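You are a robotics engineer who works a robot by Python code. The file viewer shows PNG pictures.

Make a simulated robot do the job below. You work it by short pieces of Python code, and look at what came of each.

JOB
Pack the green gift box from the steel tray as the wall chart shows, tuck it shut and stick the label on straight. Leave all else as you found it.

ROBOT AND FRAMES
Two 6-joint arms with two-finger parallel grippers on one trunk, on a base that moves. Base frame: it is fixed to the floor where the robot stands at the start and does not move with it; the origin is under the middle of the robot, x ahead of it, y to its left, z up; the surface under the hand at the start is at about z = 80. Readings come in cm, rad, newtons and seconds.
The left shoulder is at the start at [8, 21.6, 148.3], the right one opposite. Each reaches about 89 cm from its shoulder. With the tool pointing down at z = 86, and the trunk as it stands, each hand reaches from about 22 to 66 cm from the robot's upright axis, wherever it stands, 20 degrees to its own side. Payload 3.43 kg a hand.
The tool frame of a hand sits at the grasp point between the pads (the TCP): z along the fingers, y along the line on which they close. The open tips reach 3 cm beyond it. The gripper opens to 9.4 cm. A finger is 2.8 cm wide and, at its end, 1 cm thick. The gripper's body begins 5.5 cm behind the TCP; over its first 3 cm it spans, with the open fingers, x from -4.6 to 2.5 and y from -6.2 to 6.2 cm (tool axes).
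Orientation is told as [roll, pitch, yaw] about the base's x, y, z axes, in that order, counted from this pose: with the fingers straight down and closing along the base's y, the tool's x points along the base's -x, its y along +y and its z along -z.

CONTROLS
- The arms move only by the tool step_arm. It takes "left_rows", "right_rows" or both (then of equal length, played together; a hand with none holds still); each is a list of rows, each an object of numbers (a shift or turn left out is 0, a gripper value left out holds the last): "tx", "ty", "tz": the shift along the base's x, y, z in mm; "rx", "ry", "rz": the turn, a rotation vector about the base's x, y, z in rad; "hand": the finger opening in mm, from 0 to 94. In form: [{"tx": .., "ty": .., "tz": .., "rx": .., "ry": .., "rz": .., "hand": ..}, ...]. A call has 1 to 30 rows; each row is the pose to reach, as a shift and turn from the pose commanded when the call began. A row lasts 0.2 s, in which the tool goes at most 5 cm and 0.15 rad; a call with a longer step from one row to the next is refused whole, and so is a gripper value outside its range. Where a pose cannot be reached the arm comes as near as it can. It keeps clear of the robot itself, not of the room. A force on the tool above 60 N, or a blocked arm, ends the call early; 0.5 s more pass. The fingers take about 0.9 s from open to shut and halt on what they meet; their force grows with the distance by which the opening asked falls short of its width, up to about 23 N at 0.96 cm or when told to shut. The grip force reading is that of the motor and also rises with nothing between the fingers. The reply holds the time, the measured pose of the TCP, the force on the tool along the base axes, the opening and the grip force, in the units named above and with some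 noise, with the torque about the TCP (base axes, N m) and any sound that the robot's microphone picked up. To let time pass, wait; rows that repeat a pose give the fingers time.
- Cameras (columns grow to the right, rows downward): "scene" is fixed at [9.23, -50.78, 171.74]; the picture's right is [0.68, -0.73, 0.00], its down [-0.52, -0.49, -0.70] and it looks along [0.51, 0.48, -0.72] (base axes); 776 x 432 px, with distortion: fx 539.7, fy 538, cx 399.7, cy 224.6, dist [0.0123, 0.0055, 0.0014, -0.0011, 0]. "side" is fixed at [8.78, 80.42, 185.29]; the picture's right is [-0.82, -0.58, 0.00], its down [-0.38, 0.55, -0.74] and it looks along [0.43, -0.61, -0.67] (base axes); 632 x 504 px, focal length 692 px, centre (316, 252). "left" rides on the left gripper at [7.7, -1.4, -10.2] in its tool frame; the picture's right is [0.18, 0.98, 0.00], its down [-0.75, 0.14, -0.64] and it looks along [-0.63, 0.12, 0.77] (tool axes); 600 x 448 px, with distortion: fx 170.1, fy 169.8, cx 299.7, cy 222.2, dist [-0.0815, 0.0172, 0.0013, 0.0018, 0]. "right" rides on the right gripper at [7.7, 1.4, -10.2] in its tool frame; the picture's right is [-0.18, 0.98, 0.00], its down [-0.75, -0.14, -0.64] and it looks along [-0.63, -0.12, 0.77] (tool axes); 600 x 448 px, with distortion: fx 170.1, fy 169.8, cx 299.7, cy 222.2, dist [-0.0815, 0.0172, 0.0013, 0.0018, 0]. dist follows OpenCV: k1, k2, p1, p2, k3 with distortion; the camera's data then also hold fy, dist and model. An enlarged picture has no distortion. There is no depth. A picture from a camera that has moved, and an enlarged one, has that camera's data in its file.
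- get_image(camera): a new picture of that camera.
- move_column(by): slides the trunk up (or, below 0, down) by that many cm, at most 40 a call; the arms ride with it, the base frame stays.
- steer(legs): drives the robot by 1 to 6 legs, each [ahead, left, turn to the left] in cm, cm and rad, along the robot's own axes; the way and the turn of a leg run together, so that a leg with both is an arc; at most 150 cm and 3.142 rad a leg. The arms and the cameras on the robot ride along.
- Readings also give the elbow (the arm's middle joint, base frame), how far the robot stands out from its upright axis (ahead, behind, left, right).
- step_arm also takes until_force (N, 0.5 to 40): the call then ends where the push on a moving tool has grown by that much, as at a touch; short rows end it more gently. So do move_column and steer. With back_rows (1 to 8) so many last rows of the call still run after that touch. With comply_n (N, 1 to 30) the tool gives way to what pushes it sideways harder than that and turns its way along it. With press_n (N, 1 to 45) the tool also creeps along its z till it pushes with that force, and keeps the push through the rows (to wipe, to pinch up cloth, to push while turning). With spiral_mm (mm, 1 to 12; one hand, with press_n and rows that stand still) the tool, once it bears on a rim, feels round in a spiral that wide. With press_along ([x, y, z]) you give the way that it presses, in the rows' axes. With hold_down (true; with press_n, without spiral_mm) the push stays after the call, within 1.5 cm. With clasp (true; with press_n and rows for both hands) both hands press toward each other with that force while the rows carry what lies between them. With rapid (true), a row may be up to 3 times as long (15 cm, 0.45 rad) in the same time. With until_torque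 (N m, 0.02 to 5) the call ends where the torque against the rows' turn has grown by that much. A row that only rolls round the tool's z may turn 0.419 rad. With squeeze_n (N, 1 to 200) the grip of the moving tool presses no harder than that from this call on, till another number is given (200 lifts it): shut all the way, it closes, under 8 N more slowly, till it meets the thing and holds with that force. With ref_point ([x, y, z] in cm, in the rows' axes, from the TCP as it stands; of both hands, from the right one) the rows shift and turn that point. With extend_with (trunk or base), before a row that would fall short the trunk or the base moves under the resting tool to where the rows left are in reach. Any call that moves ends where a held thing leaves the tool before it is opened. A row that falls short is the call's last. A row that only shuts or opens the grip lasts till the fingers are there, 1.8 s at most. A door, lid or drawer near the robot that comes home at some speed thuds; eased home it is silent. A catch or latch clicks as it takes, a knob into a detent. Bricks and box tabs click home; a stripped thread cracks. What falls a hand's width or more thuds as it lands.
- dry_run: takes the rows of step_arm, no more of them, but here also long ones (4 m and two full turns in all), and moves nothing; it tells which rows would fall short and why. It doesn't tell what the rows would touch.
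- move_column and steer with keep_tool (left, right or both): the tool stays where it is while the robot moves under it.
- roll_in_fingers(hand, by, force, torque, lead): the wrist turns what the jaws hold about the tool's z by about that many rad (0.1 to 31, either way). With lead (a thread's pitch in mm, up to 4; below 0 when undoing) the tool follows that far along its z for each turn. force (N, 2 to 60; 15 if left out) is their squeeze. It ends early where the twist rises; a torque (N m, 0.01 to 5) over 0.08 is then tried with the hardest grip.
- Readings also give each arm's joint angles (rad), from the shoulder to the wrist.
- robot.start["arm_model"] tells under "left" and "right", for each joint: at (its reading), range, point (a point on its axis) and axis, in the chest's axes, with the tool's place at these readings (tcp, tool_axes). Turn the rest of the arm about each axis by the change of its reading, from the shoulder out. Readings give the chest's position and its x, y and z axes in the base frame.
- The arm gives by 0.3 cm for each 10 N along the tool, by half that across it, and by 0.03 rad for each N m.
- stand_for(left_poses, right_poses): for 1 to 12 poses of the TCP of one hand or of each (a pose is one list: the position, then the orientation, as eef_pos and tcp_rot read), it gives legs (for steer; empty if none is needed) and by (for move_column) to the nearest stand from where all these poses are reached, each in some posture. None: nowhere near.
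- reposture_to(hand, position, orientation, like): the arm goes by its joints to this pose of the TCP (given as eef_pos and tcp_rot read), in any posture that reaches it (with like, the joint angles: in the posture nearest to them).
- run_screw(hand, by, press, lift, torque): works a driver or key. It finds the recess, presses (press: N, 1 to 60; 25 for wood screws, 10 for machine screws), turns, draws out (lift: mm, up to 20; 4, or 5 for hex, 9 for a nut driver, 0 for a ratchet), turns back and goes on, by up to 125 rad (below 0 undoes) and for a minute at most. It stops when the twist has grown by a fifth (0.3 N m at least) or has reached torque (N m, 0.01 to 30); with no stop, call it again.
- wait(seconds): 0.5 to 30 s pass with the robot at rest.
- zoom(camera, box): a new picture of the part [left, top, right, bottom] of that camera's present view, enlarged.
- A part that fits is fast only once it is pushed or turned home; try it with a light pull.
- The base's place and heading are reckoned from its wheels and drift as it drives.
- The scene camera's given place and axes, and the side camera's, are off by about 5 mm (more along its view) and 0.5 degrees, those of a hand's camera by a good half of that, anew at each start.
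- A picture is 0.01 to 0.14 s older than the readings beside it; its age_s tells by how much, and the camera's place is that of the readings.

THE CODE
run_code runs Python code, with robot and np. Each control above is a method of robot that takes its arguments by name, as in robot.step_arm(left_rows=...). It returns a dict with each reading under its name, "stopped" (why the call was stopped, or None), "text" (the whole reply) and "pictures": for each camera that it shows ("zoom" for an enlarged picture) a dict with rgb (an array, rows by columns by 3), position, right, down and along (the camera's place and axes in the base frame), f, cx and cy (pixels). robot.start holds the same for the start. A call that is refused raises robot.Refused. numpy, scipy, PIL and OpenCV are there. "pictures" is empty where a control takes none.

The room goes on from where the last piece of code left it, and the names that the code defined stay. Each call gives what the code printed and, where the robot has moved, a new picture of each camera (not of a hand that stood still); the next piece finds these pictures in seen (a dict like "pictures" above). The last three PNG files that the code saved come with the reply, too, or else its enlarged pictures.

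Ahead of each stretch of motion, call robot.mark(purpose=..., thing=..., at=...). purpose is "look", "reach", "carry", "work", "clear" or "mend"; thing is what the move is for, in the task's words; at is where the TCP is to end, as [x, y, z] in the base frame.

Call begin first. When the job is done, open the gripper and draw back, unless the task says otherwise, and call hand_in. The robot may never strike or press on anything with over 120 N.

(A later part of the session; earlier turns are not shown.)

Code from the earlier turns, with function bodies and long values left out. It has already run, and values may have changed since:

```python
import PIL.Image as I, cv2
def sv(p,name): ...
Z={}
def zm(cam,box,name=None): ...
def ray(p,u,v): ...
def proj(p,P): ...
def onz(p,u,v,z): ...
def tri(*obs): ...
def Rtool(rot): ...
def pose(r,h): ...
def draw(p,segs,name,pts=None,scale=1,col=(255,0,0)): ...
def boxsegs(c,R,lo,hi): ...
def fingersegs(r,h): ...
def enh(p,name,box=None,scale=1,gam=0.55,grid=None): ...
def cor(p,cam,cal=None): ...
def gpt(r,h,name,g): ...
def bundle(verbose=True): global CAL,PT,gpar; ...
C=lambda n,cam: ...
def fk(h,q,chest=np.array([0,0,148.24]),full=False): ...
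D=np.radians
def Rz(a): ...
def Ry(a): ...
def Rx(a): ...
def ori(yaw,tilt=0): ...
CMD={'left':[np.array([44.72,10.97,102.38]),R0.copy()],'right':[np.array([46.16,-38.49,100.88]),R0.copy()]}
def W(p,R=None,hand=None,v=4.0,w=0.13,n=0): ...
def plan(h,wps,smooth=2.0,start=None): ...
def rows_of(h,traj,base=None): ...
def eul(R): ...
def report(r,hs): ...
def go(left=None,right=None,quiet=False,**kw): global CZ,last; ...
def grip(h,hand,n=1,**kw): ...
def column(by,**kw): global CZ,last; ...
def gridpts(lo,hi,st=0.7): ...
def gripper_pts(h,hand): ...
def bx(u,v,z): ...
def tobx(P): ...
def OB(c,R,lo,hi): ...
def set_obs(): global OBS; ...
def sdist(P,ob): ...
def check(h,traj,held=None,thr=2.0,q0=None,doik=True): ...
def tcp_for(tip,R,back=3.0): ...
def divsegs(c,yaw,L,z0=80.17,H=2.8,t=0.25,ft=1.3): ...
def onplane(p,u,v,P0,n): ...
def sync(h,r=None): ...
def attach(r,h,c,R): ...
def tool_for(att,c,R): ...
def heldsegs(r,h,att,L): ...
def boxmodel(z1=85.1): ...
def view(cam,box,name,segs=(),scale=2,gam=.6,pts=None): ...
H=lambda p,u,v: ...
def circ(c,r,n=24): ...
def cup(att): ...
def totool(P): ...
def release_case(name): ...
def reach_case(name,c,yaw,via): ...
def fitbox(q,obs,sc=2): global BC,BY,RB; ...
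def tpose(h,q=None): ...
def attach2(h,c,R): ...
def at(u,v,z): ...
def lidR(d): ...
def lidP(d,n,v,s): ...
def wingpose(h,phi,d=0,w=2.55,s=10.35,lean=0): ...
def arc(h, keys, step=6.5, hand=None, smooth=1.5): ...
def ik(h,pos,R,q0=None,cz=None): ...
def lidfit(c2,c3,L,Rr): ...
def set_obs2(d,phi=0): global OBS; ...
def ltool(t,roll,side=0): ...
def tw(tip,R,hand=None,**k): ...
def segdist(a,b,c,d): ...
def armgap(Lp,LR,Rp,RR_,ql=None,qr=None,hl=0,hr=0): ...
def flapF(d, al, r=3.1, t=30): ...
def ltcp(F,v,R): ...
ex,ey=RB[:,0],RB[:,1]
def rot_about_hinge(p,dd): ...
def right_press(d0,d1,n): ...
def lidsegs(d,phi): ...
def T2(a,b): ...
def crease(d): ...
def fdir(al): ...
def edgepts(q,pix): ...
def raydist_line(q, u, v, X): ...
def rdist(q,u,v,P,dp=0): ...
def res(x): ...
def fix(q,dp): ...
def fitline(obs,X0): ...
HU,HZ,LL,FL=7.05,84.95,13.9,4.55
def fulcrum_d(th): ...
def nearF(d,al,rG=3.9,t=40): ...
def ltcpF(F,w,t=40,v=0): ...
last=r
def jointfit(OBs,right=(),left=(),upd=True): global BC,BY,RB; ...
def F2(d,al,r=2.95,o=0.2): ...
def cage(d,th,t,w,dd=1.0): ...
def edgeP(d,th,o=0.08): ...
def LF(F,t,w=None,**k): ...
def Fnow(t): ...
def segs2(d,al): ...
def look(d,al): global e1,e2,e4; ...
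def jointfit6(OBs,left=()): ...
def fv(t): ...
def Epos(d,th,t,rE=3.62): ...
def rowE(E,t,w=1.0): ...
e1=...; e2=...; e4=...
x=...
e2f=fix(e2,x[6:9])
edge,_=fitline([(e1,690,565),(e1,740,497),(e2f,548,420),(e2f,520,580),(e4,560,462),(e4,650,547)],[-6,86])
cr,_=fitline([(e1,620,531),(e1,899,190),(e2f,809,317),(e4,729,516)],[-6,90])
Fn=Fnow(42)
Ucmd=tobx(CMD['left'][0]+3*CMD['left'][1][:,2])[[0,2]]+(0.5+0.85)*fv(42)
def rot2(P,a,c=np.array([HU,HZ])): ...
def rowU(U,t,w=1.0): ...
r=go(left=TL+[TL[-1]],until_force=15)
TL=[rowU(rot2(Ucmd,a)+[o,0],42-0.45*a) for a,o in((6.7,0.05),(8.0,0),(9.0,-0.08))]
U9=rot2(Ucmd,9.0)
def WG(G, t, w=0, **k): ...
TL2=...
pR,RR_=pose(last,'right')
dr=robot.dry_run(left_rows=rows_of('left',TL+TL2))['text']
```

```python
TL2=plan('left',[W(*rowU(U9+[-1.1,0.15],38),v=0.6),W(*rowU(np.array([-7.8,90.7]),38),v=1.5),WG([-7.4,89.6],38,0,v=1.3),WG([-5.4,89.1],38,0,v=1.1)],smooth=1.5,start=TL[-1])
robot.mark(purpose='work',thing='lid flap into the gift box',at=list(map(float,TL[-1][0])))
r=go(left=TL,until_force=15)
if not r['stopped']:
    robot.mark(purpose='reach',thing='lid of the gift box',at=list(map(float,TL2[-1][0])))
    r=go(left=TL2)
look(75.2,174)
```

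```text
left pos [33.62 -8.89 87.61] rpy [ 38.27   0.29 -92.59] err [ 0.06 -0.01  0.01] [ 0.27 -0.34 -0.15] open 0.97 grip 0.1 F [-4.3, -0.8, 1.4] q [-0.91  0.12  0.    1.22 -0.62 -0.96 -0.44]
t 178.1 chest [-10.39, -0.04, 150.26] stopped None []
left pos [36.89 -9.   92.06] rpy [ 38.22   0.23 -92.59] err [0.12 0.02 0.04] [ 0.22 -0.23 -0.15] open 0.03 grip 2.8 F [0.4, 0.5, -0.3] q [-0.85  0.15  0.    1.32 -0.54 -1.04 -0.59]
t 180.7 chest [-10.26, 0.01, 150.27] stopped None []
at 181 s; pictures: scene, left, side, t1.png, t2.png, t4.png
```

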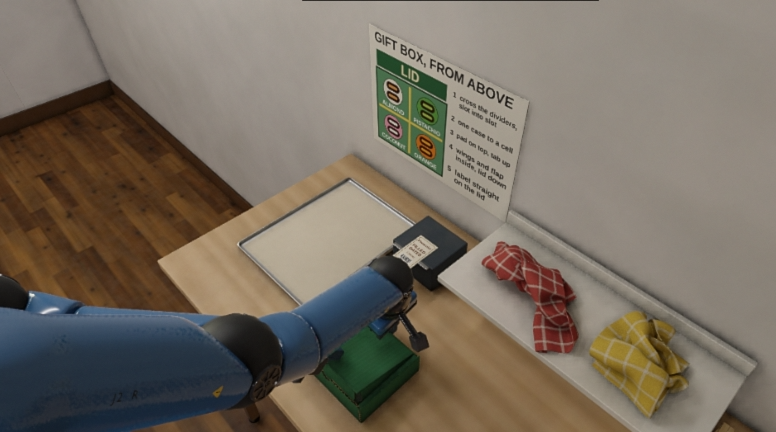

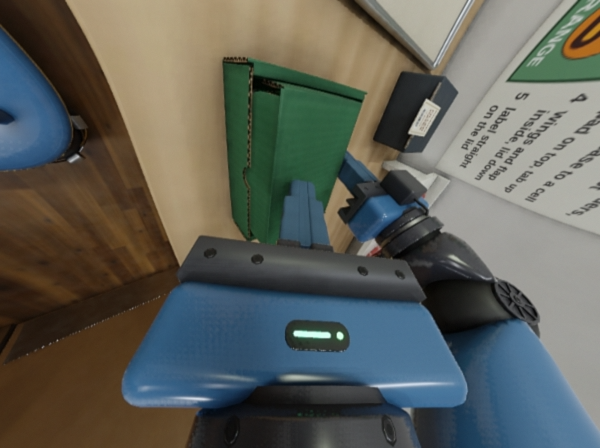

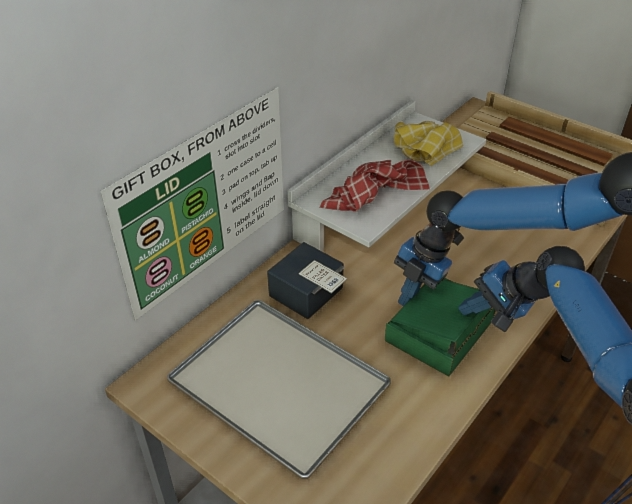

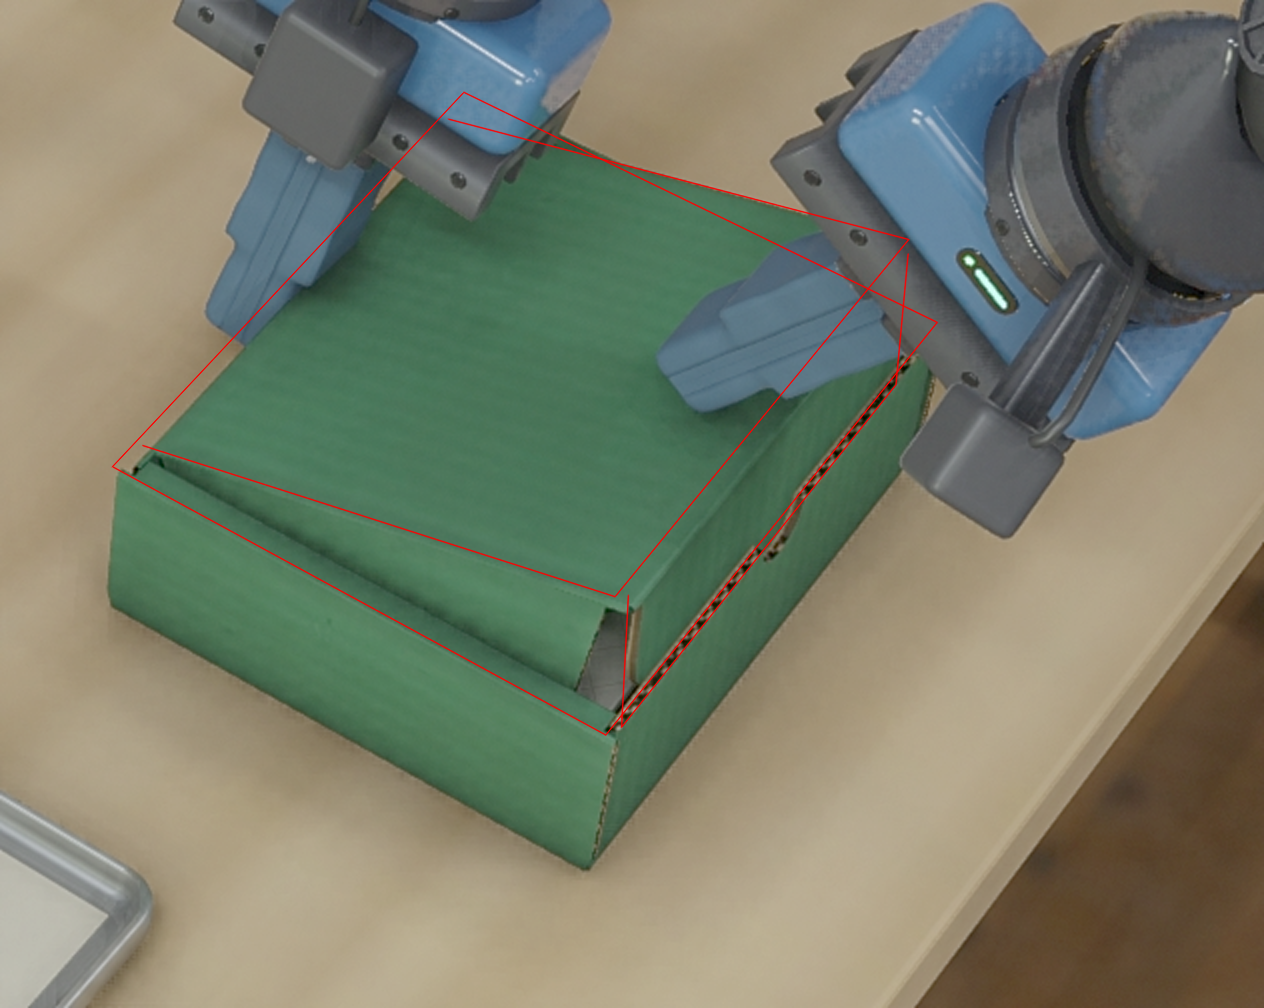

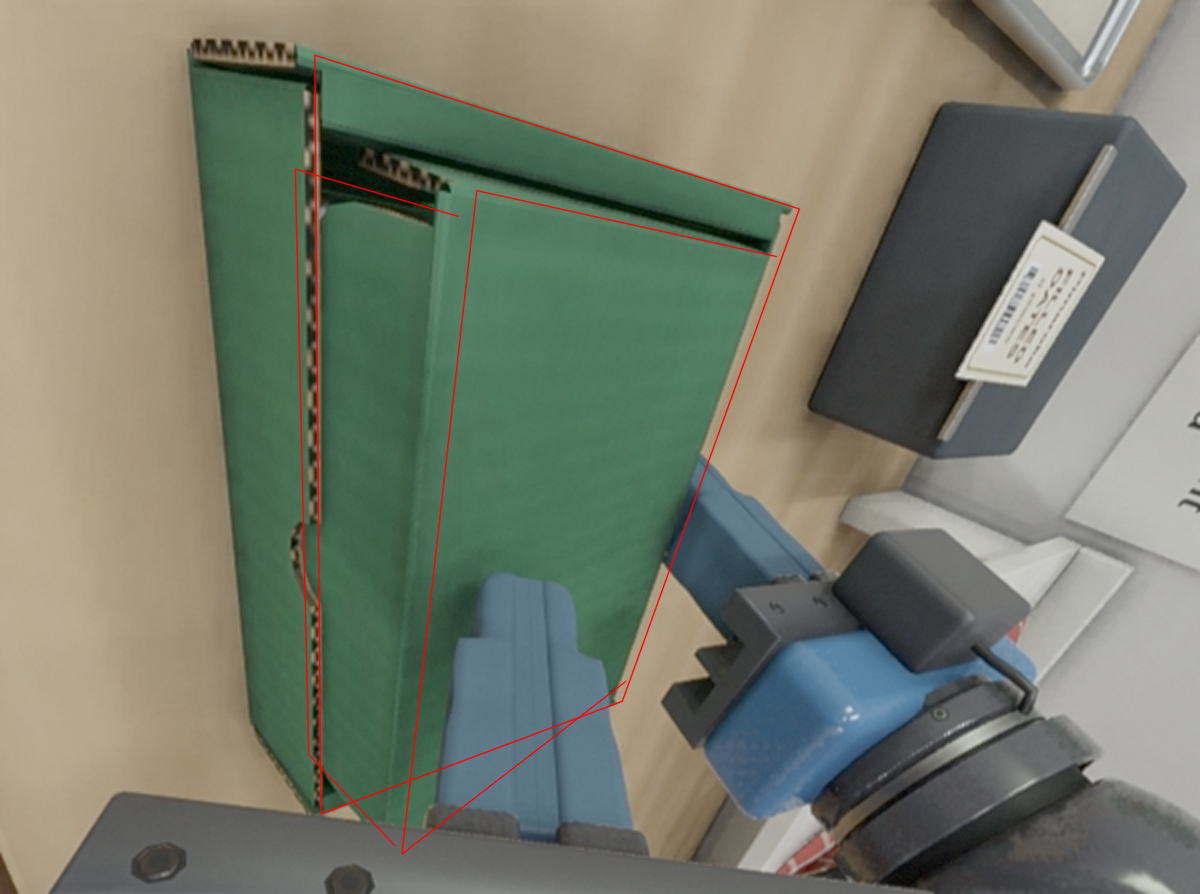

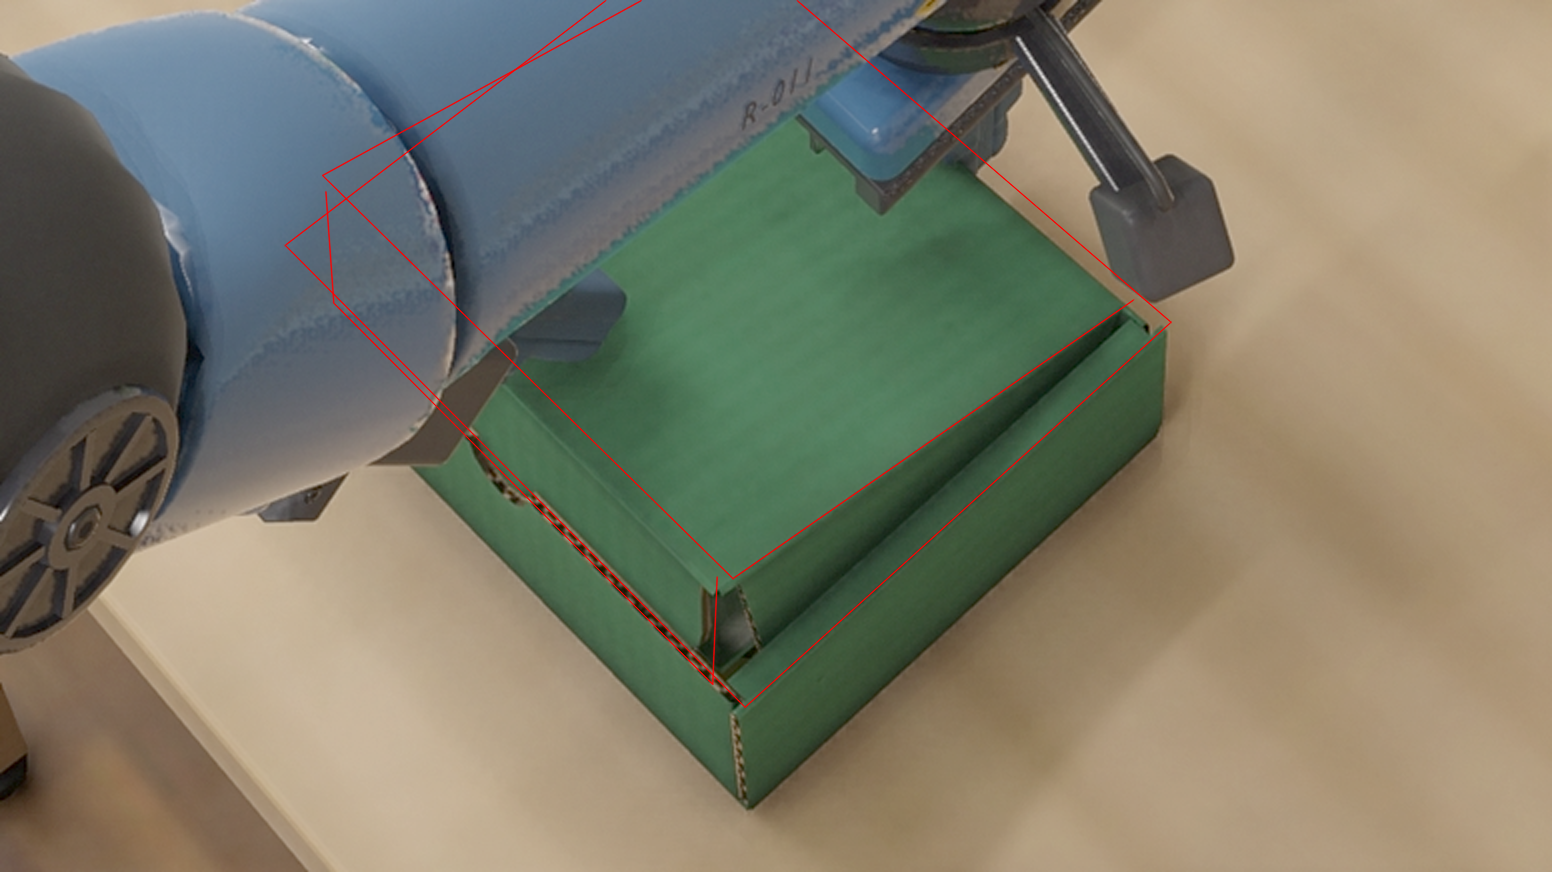

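```python
BC=np.array([43.09,-9.38,80.]); BY=-2.42; RB=Rz(BY); set_obs()
G0=np.array([-5.2,88.25])
TL=plan('left',[WG(G0,38,v=0.45),WG(rot2(G0,5),38,v=0.45),WG(rot2(G0,10),38,v=0.45),WG(rot2(G0,13),38,v=0.4),WG(rot2(G0,14.9),38,v=0.2)],smooth=1)
print(rot2(G0,14.9))
robot.mark(purpose='work',thing='lid of the gift box',at=list(map(float,TL[-1][0])))
r=go(left=TL+[TL[-1]]*2,until_force=14)
p,R=pose(last,'left'); print(r.get('left_mean force'),'G',tobx(p+3*R[:,2])[[0,2]]-0.9*fv(38)); print(r['text'][-300:])
look(90,180)
```

```text
[-5.64 84.99]
left pos [36.72 -9.14 90.27] rpy [ 38.45   0.17 -92.53] err [0. 0. 0.] [0. 0. 0.] open 0.03 grip 2.9 F [0.3, 2.0, 4.2] q [-0.85  0.15  0.    1.26 -0.57 -0.99 -0.55]
t 182.8 chest [-10.31, 0.05, 150.26] stopped stopped in row 8 (left hand): the force on the tool changed by as much as was asked; the commanded pose now lies on the row's line, as far along as the tool got []
None G [-5.22 87.37]
.6, 31.5, 30.5]
chest position: [-10.31, 0.05, 150.26]
chest axes: [[1.0, 0.0004, 0.0001], [-0.0004, 1.0, -0.0002], [-0.0001, 0.0002, 1.0]]
stopped in row 8 (left hand): the force on the tool changed by as much as was asked; the commanded pose now lies on the row's line, as far along as the tool got
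at 183 s; pictures: scene, left, side, t1.png, t2.png, t4.png
```

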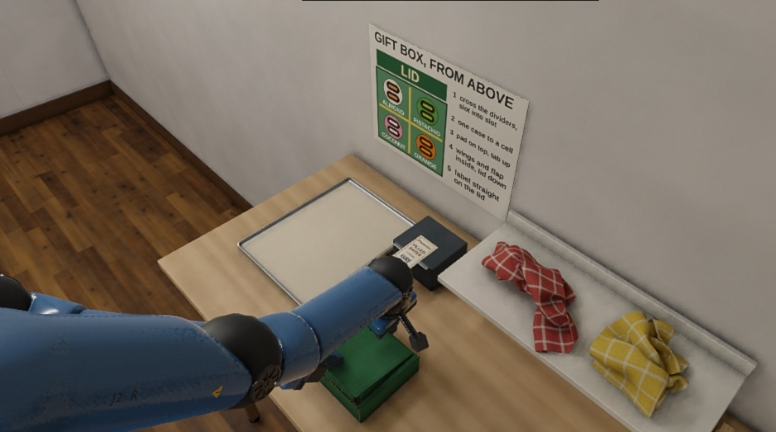

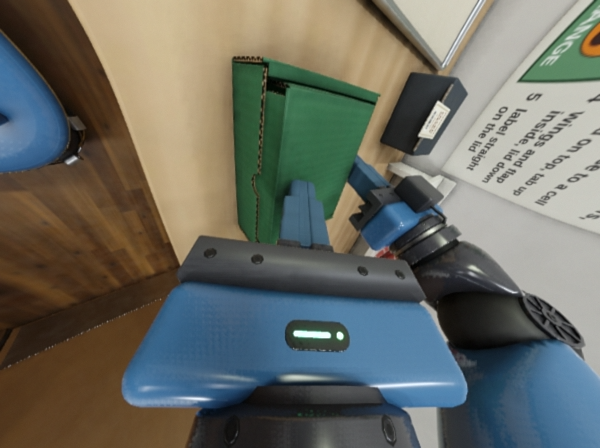

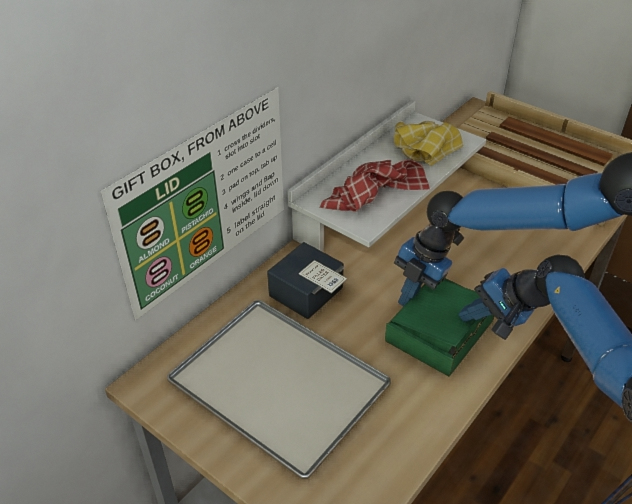

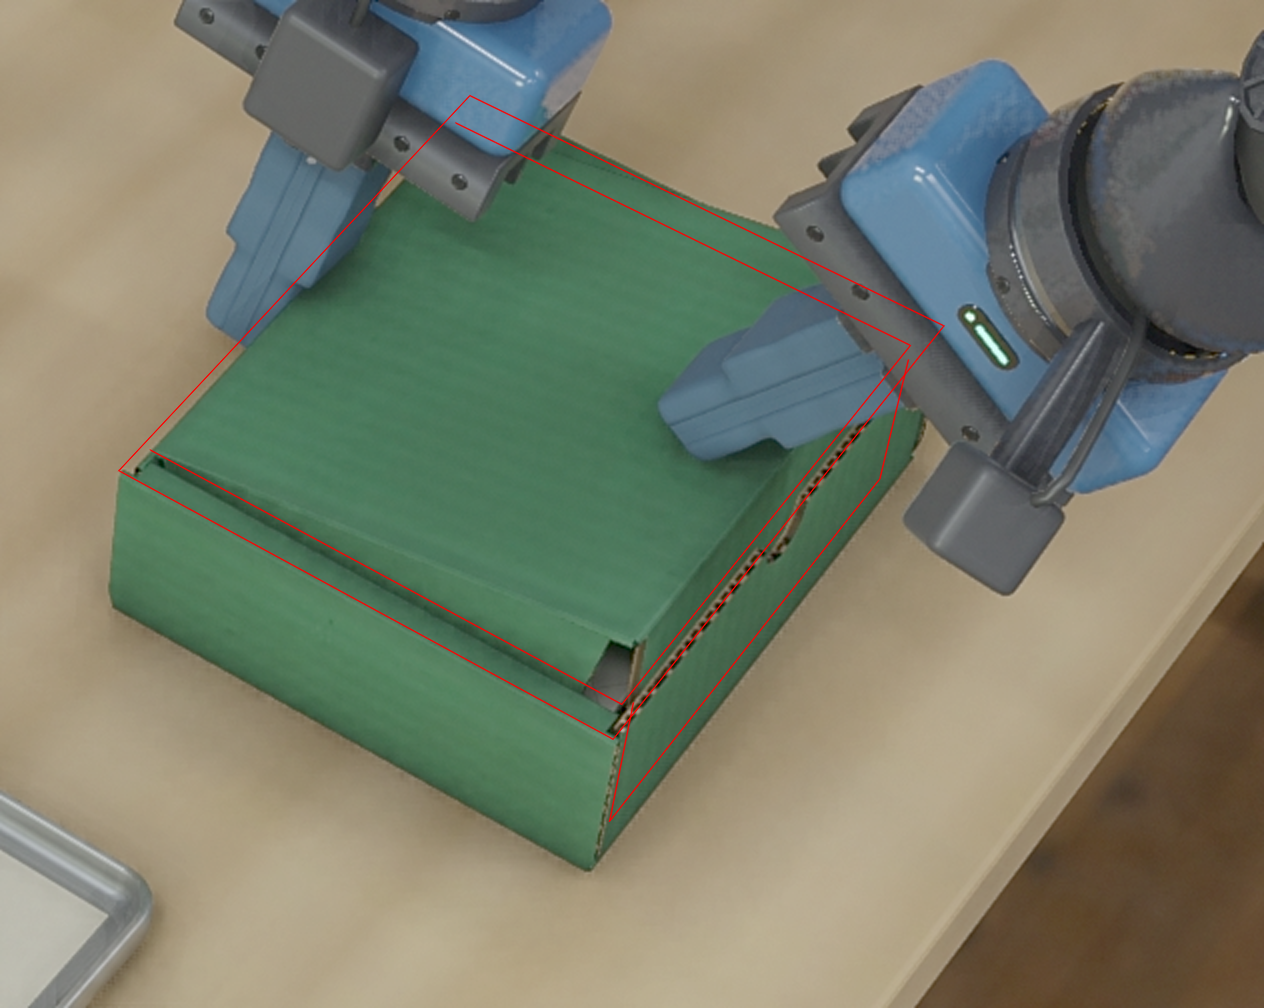

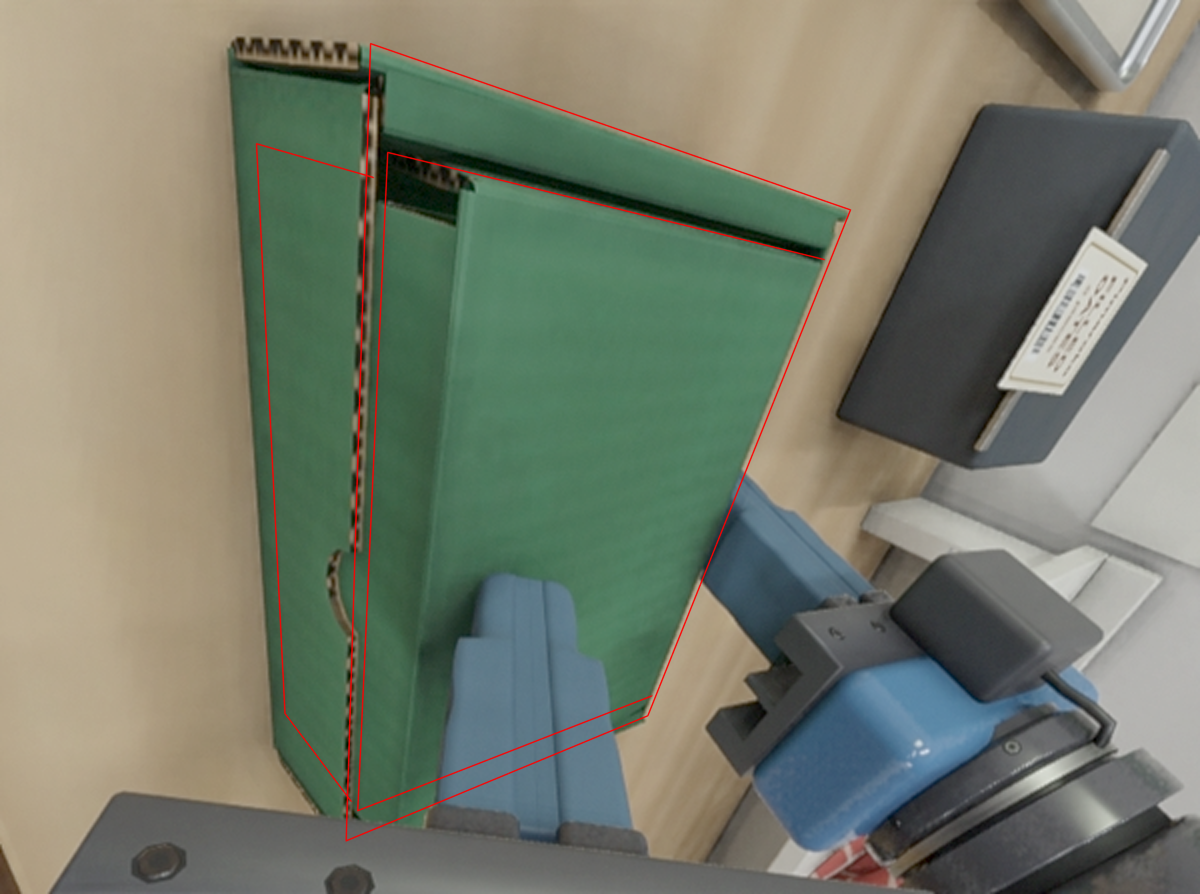

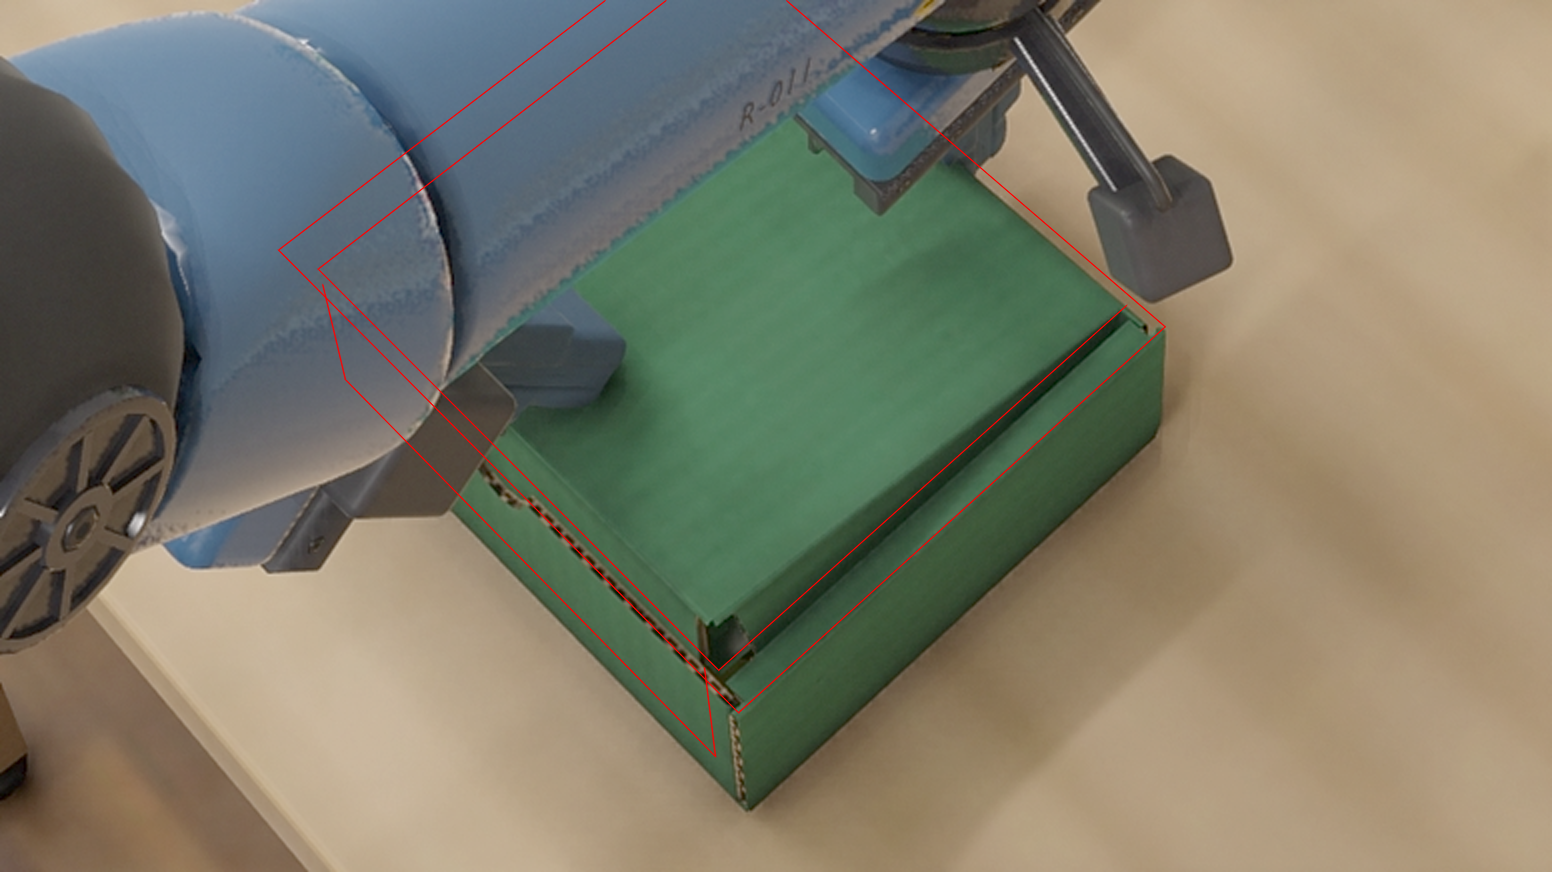

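```python
g1=view('side',[443,340,468,365],'t1',(),scale=2,gam=.5)
g2=view('scene',[350,388,372,416],'t2',(),scale=2,gam=.4)
g3=view('left',[235,60,310,120],'t3',(),scale=2,gam=.4)
print({k:(v['rgb'].shape, np.round(v['position'])) for k,v in Z.items()})
```

```text
{'chart': ((436, 776, 3), array([  9., -51., 172.])), 'tray_side': ((504, 632, 3), array([  9.,  80., 185.])), 'tray_scene': ((436, 776, 3), array([  9., -51., 172.])), 'box_scene': ((436, 776, 3), array([  9., -51., 172.])), 'box_side': ((504, 632, 3), array([  9.,  80., 185.])), 'box_left': ((447, 600, 3), array([ 37.,  10., 113.])), 'lab_scene': ((436, 776, 3), array([  9., -51., 172.])), 'lab_side': ((504, 632, 3), array([  9.,  80., 185.])), 'box_right': ((447, 600, 3), array([ 38., -37., 111.])), 'div_side': ((504, 632, 3), array([  9.,  80., 185.])), 'div_scene': ((436, 776, 3), array([  9., -51., 172.])), 'tray_left': ((447, 600, 3), array([ 37.,  10., 113.])), 'fL_side': ((504, 632, 3), array([  9.,  80., 185.])), 'fL_scene': ((436, 776, 3), array([  9., -51., 172.])), 'fR_side': ((504, 632, 3), array([  9.,  80., 185.])), 'fL_left': ((447, 600, 3), array([ 37.,  10., 113.])), 'fR_right': ((447, 600, 3), array([ 38., -37., 111.])), 'fR_scene': ((436, 776, 3), array([  9., -51., 172.])), 'b1': ((447, 600, 3), array([ 38., -37., 111.])), 'b2': ((447, 600, 3), array([ 37.,  10., 113.])), 'b3': ((436, 776, 3), array([  9., -51., 172.])), 'cases_side': ((504, 632, 3), array([  9.,  80., 185.])), 'cases_scene': ((436, 776, 3), array([  9., -51., 172.])), 'cases_left': ((447, 600, 3), array([ 37.,  10., 113.])), 'pad_side': ((504, 632, 3), array([  9.,  80., 185.])), 'pad_scene': ((436, 776, 3), array([  9., -51., 172.])), 'fprof': ((447, 600, 3), array([ 37.,  10., 113.])), 'fprof2': ((447, 600, 3), array([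 37.,  10., 113.])), 'A1': ((447, 600, 3), array([57., 20., 96.])), 'box2': ((436, 776, 3), array([  9., -51., 172.])), 'box2s': ((504, 632, 3), array([  9.,  80., 185.])), 'A2': ((447, 600, 3), array([58., 20., 91.])), 'A2s': ((504, 632, 3), array([  9.,  80., 185.])), 'A3': ((447, 600, 3), array([39.,  4., 97.])), 'A3s': ((436, 776, 3), array([  9., -51., 172.])), 'A4s': ((436, 776, 3), array([  9., -51., 172.])), 'B1': ((447, 600, 3), array([56., 27., 95.])), 'A5s': ((436, 776, 3), array([  9., -51., 172.])), 'A6s': ((504, 632, 3), array([  9.,  80., 185.])), 'B2': ((447, 600, 3), array([57., 27., 91.])), 'B3': ((504, 632, 3), array([  9.,  80., 185.])), 'B4': ((447, 600, 3), array([26., -9., 95.])), 'B5': ((436, 776, 3), array([  9., -51., 172.])), 'B6': ((504, 632, 3), array([  9.,  80., 185.])), 'B7': ((436, 776, 3), array([  9., -51., 172.])), 'B8': ((504, 632, 3), array([  9.,  80., 185.])), 'C1': ((447, 600, 3), array([38., 14., 96.])), 'C2': ((436, 776, 3), array([  9., -51., 172.])), 'C3': ((447, 600, 3), array([53., 21., 94.])), 'C4': ((504, 632, 3), array([  9.,  80., 185.])), 'C5': ((447, 600, 3), array([ 29., -10.,  95.])), 'C6': ((436, 776, 3), array([  9., -51., 172.])), 'C7': ((504, 632, 3), array([  9.,  80., 185.])), 'C8': ((447, 600, 3), array([ 27., -14.,  98.])), 'C9': ((436, 776, 3), array([  9., -51., 172.])), 'C10': ((436, 776, 3), array([  9., -51., 172.])), 'C11': ((504, 632, 3), array([  9.,  80., 185.])), 'P1': ((447, 600, 3), array([60., 11., 92.])), 'P2': ((504, 632, 3), array([  9.,  80., 185.])), 'P3': ((447, 600, 3), array([39.,  2., 97.])), 'L1': ((436, 776, 3), array([  9., -51., 172.])), 'L2': ((504, 632, 3), array([  9.,  80., 185.])), 'L3': ((447, 600, 3), array([ 39.,   2., 106.])), 'L4': ((447, 600, 3), array([ 38., -37., 113.])),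 'W1': ((447, 600, 3), array([21., -3., 87.])), 'W2': ((447, 600, 3), array([ 38., -21.,  99.])), 'W3': ((504, 632, 3), array([  9.,  80., 185.])), 'S0': ((447, 600, 3), array([ 37.,  -5., 109.])), 'F1': ((447, 600, 3), array([22., -0., 97.])), 's1.png': ((504, 632, 3), array([  9.,  80., 185.])), 's2.png': ((447, 600, 3), array([22., -0., 97.])), 's3.png': ((447, 600, 3), array([ 37., -21.,  99.])), 't1': ((504, 632, 3), array([  9.,  80., 185.])), 't2': ((436, 776, 3), array([  9., -51., 172.])), 't3': ((447, 600, 3), array([29., -1., 98.])), 't4': ((436, 776, 3), array([  9., -51., 172.])), 't5': ((504, 632, 3), array([  9.,  80., 185.]))}
at 183 s; pictures: t1.png, t2.png, t3.png
```

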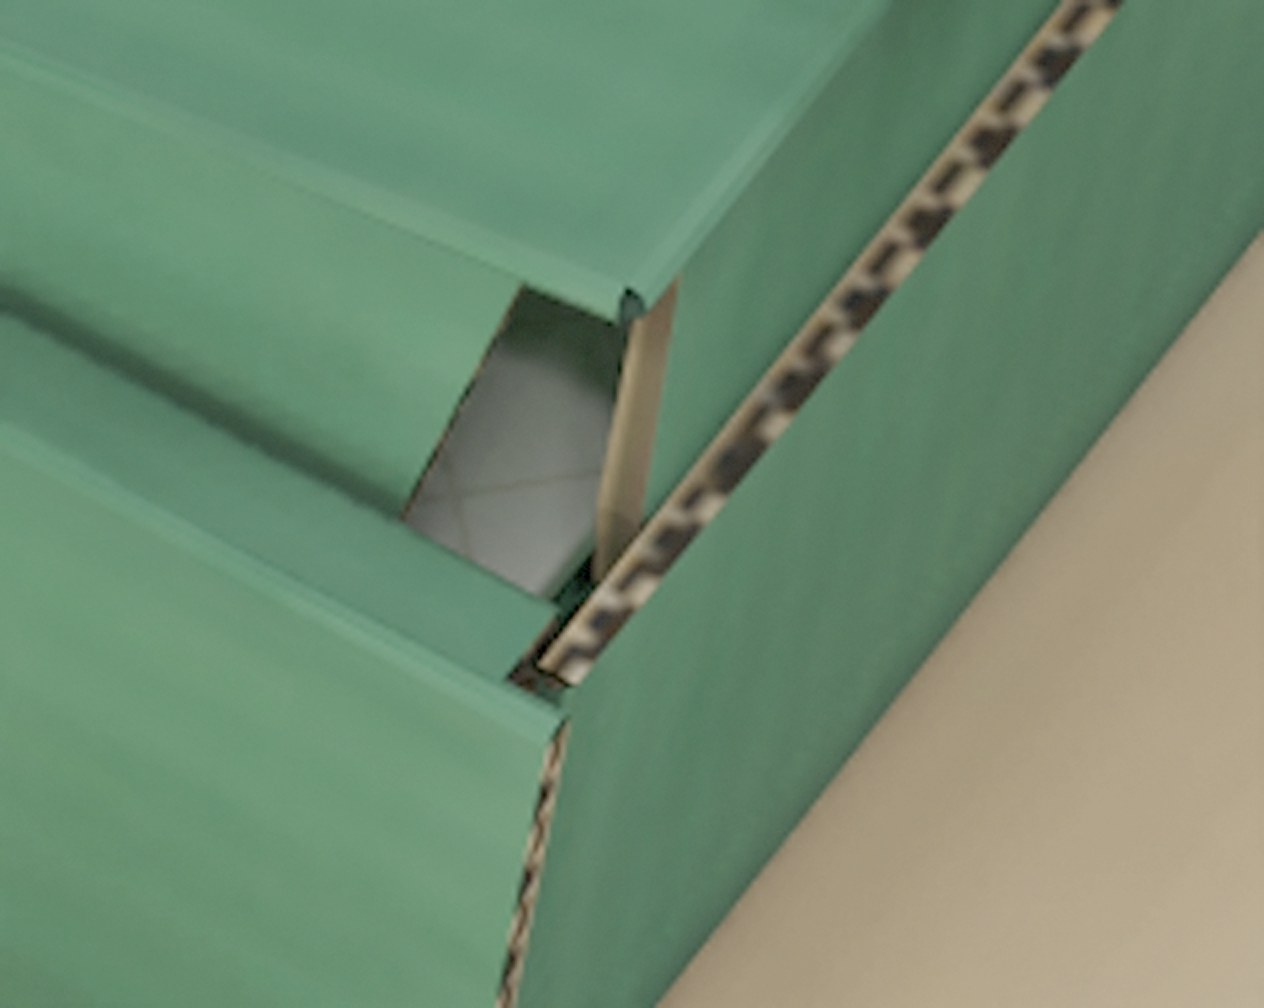

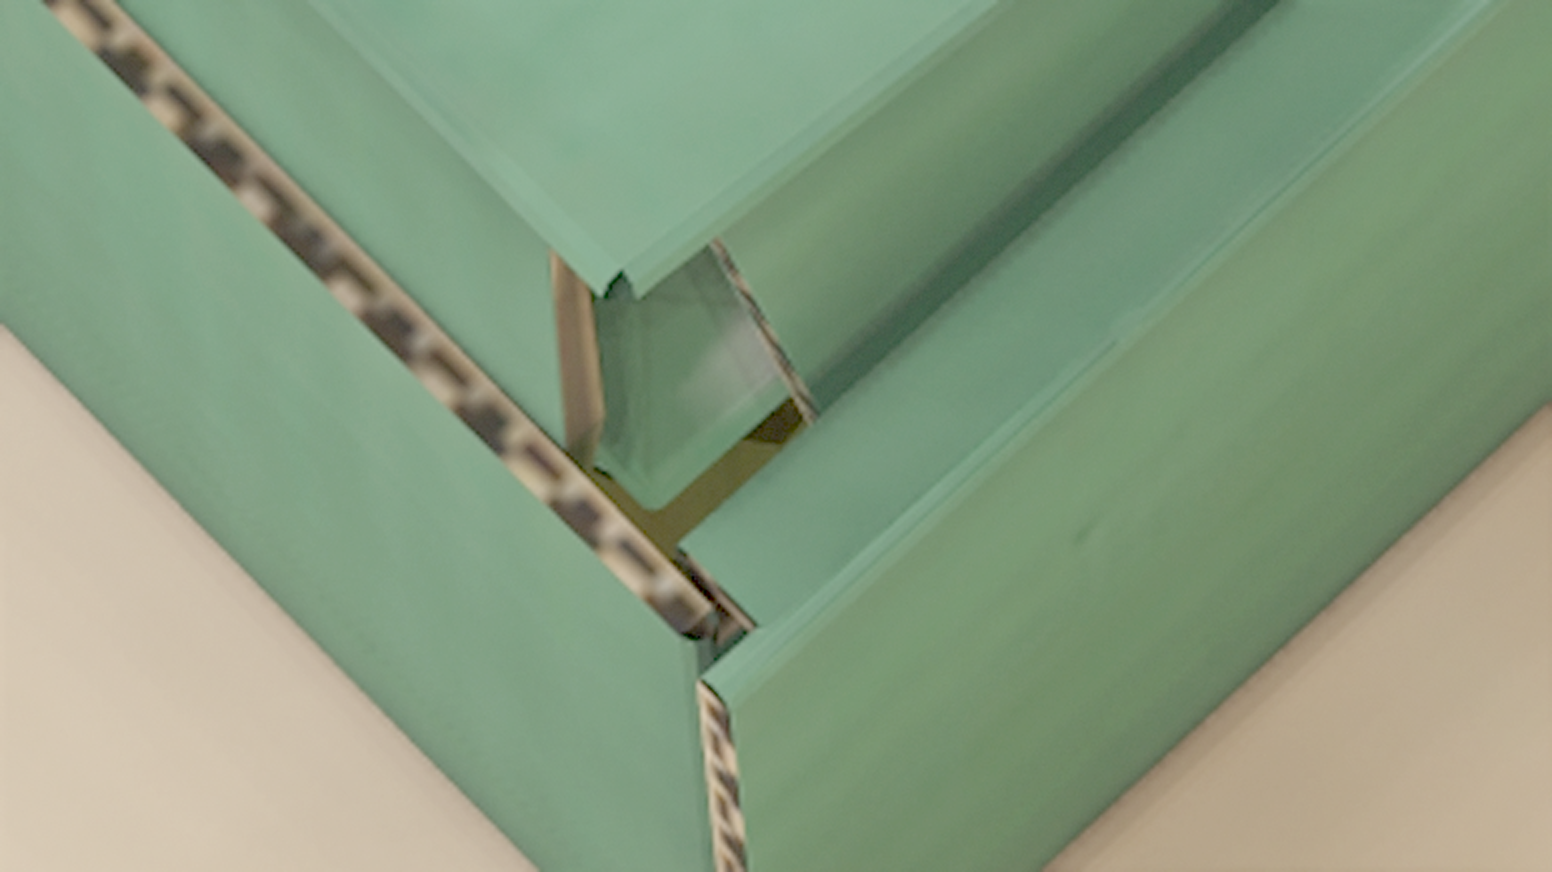

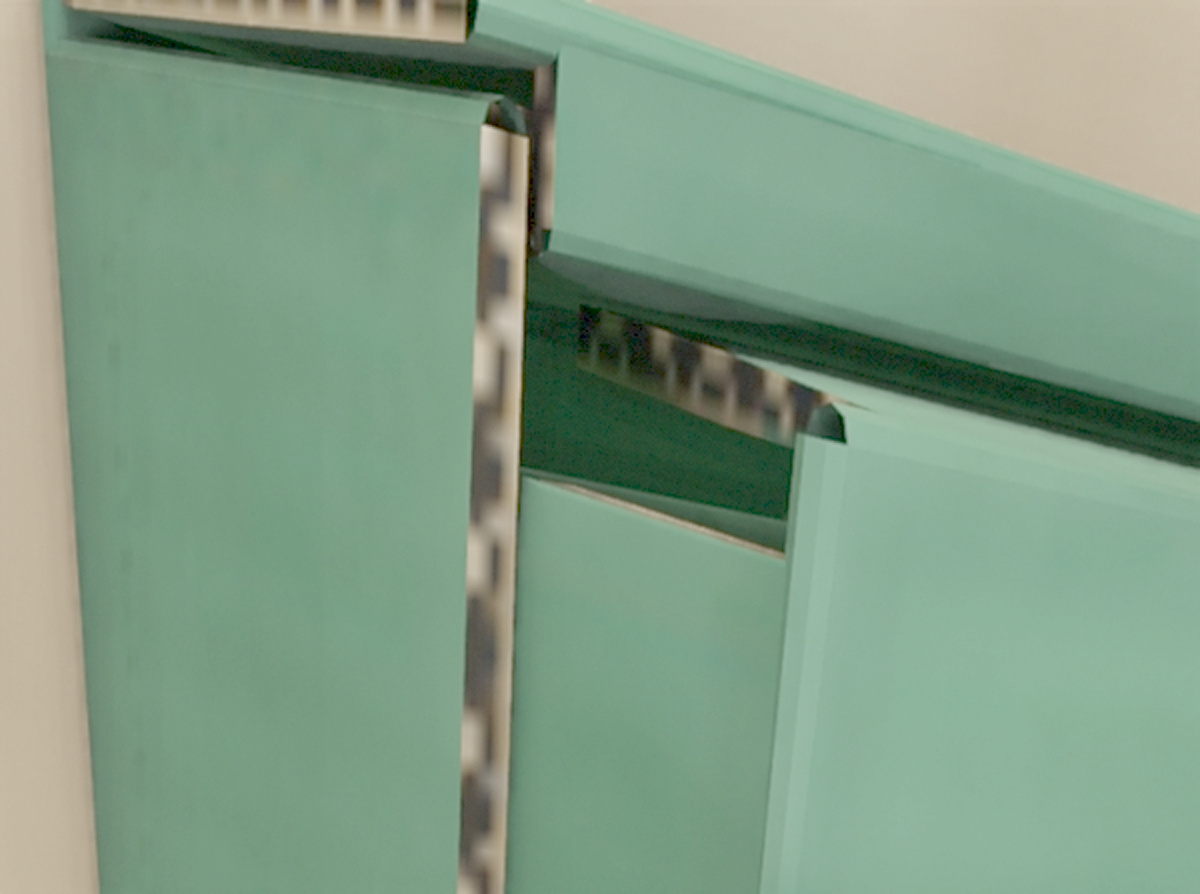

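```python
def showZ(k,name,gam=.55):
    im=(255*(Z[k]['rgb']/255.)**gam).astype(np.uint8); I.fromarray(cv2.resize(im,None,fx=2,fy=2,interpolation=cv2.INTER_CUBIC)).save(name+'.png')
showZ('C10','t1'); showZ('C11','t2'); showZ('L3','t3')
print('crease',fitline([(g1,680,277),(g2,551,252),(g3,787,556)],[-6.8,87.3]))
print('wall top outer',fitline([(g1,800,420),(g1,1000,160),(g2,300,275),(g2,600,560),(g3,472,500)],[-7.2,85.1]))
print('wall top inner',fitline([(g1,760,385),(g1,960,130),(g2,330,245),(g2,630,522),(g3,520,500)],[-7.2,85.1]))
print('flap side edge pts',tobx(onplane(*H(g1,680,277),bx(0,7.35,0),ey)),tobx(onplane(*H(g1,645,515),bx(0,7.35,0),ey)),tobx(onplane(*H(g2,551,252),bx(0,-7.35,0),ey)),tobx(onplane(*H(g2,565,430),bx(0,-7.35,0),ey)))
```

```text
crease (array([-7.07, 87.49]), array([ 0.02, -0.02, -0.  ]))
wall top outer (array([-7.47, 85.35]), array([ 0.03,  0.  ,  0.02, -0.05, -0.  ]))
wall top inner (array([-7.19, 85.33]), array([-0.  , -0.02,  0.06, -0.03,  0.  ]))
flap side edge pts [-7.08  7.37 87.44] [-7.15  7.37 85.39] [-7.06 -7.33 87.5 ] [-7.11 -7.33 85.54]
at 183 s; pictures: t1.png, t2.png, t3.png
```

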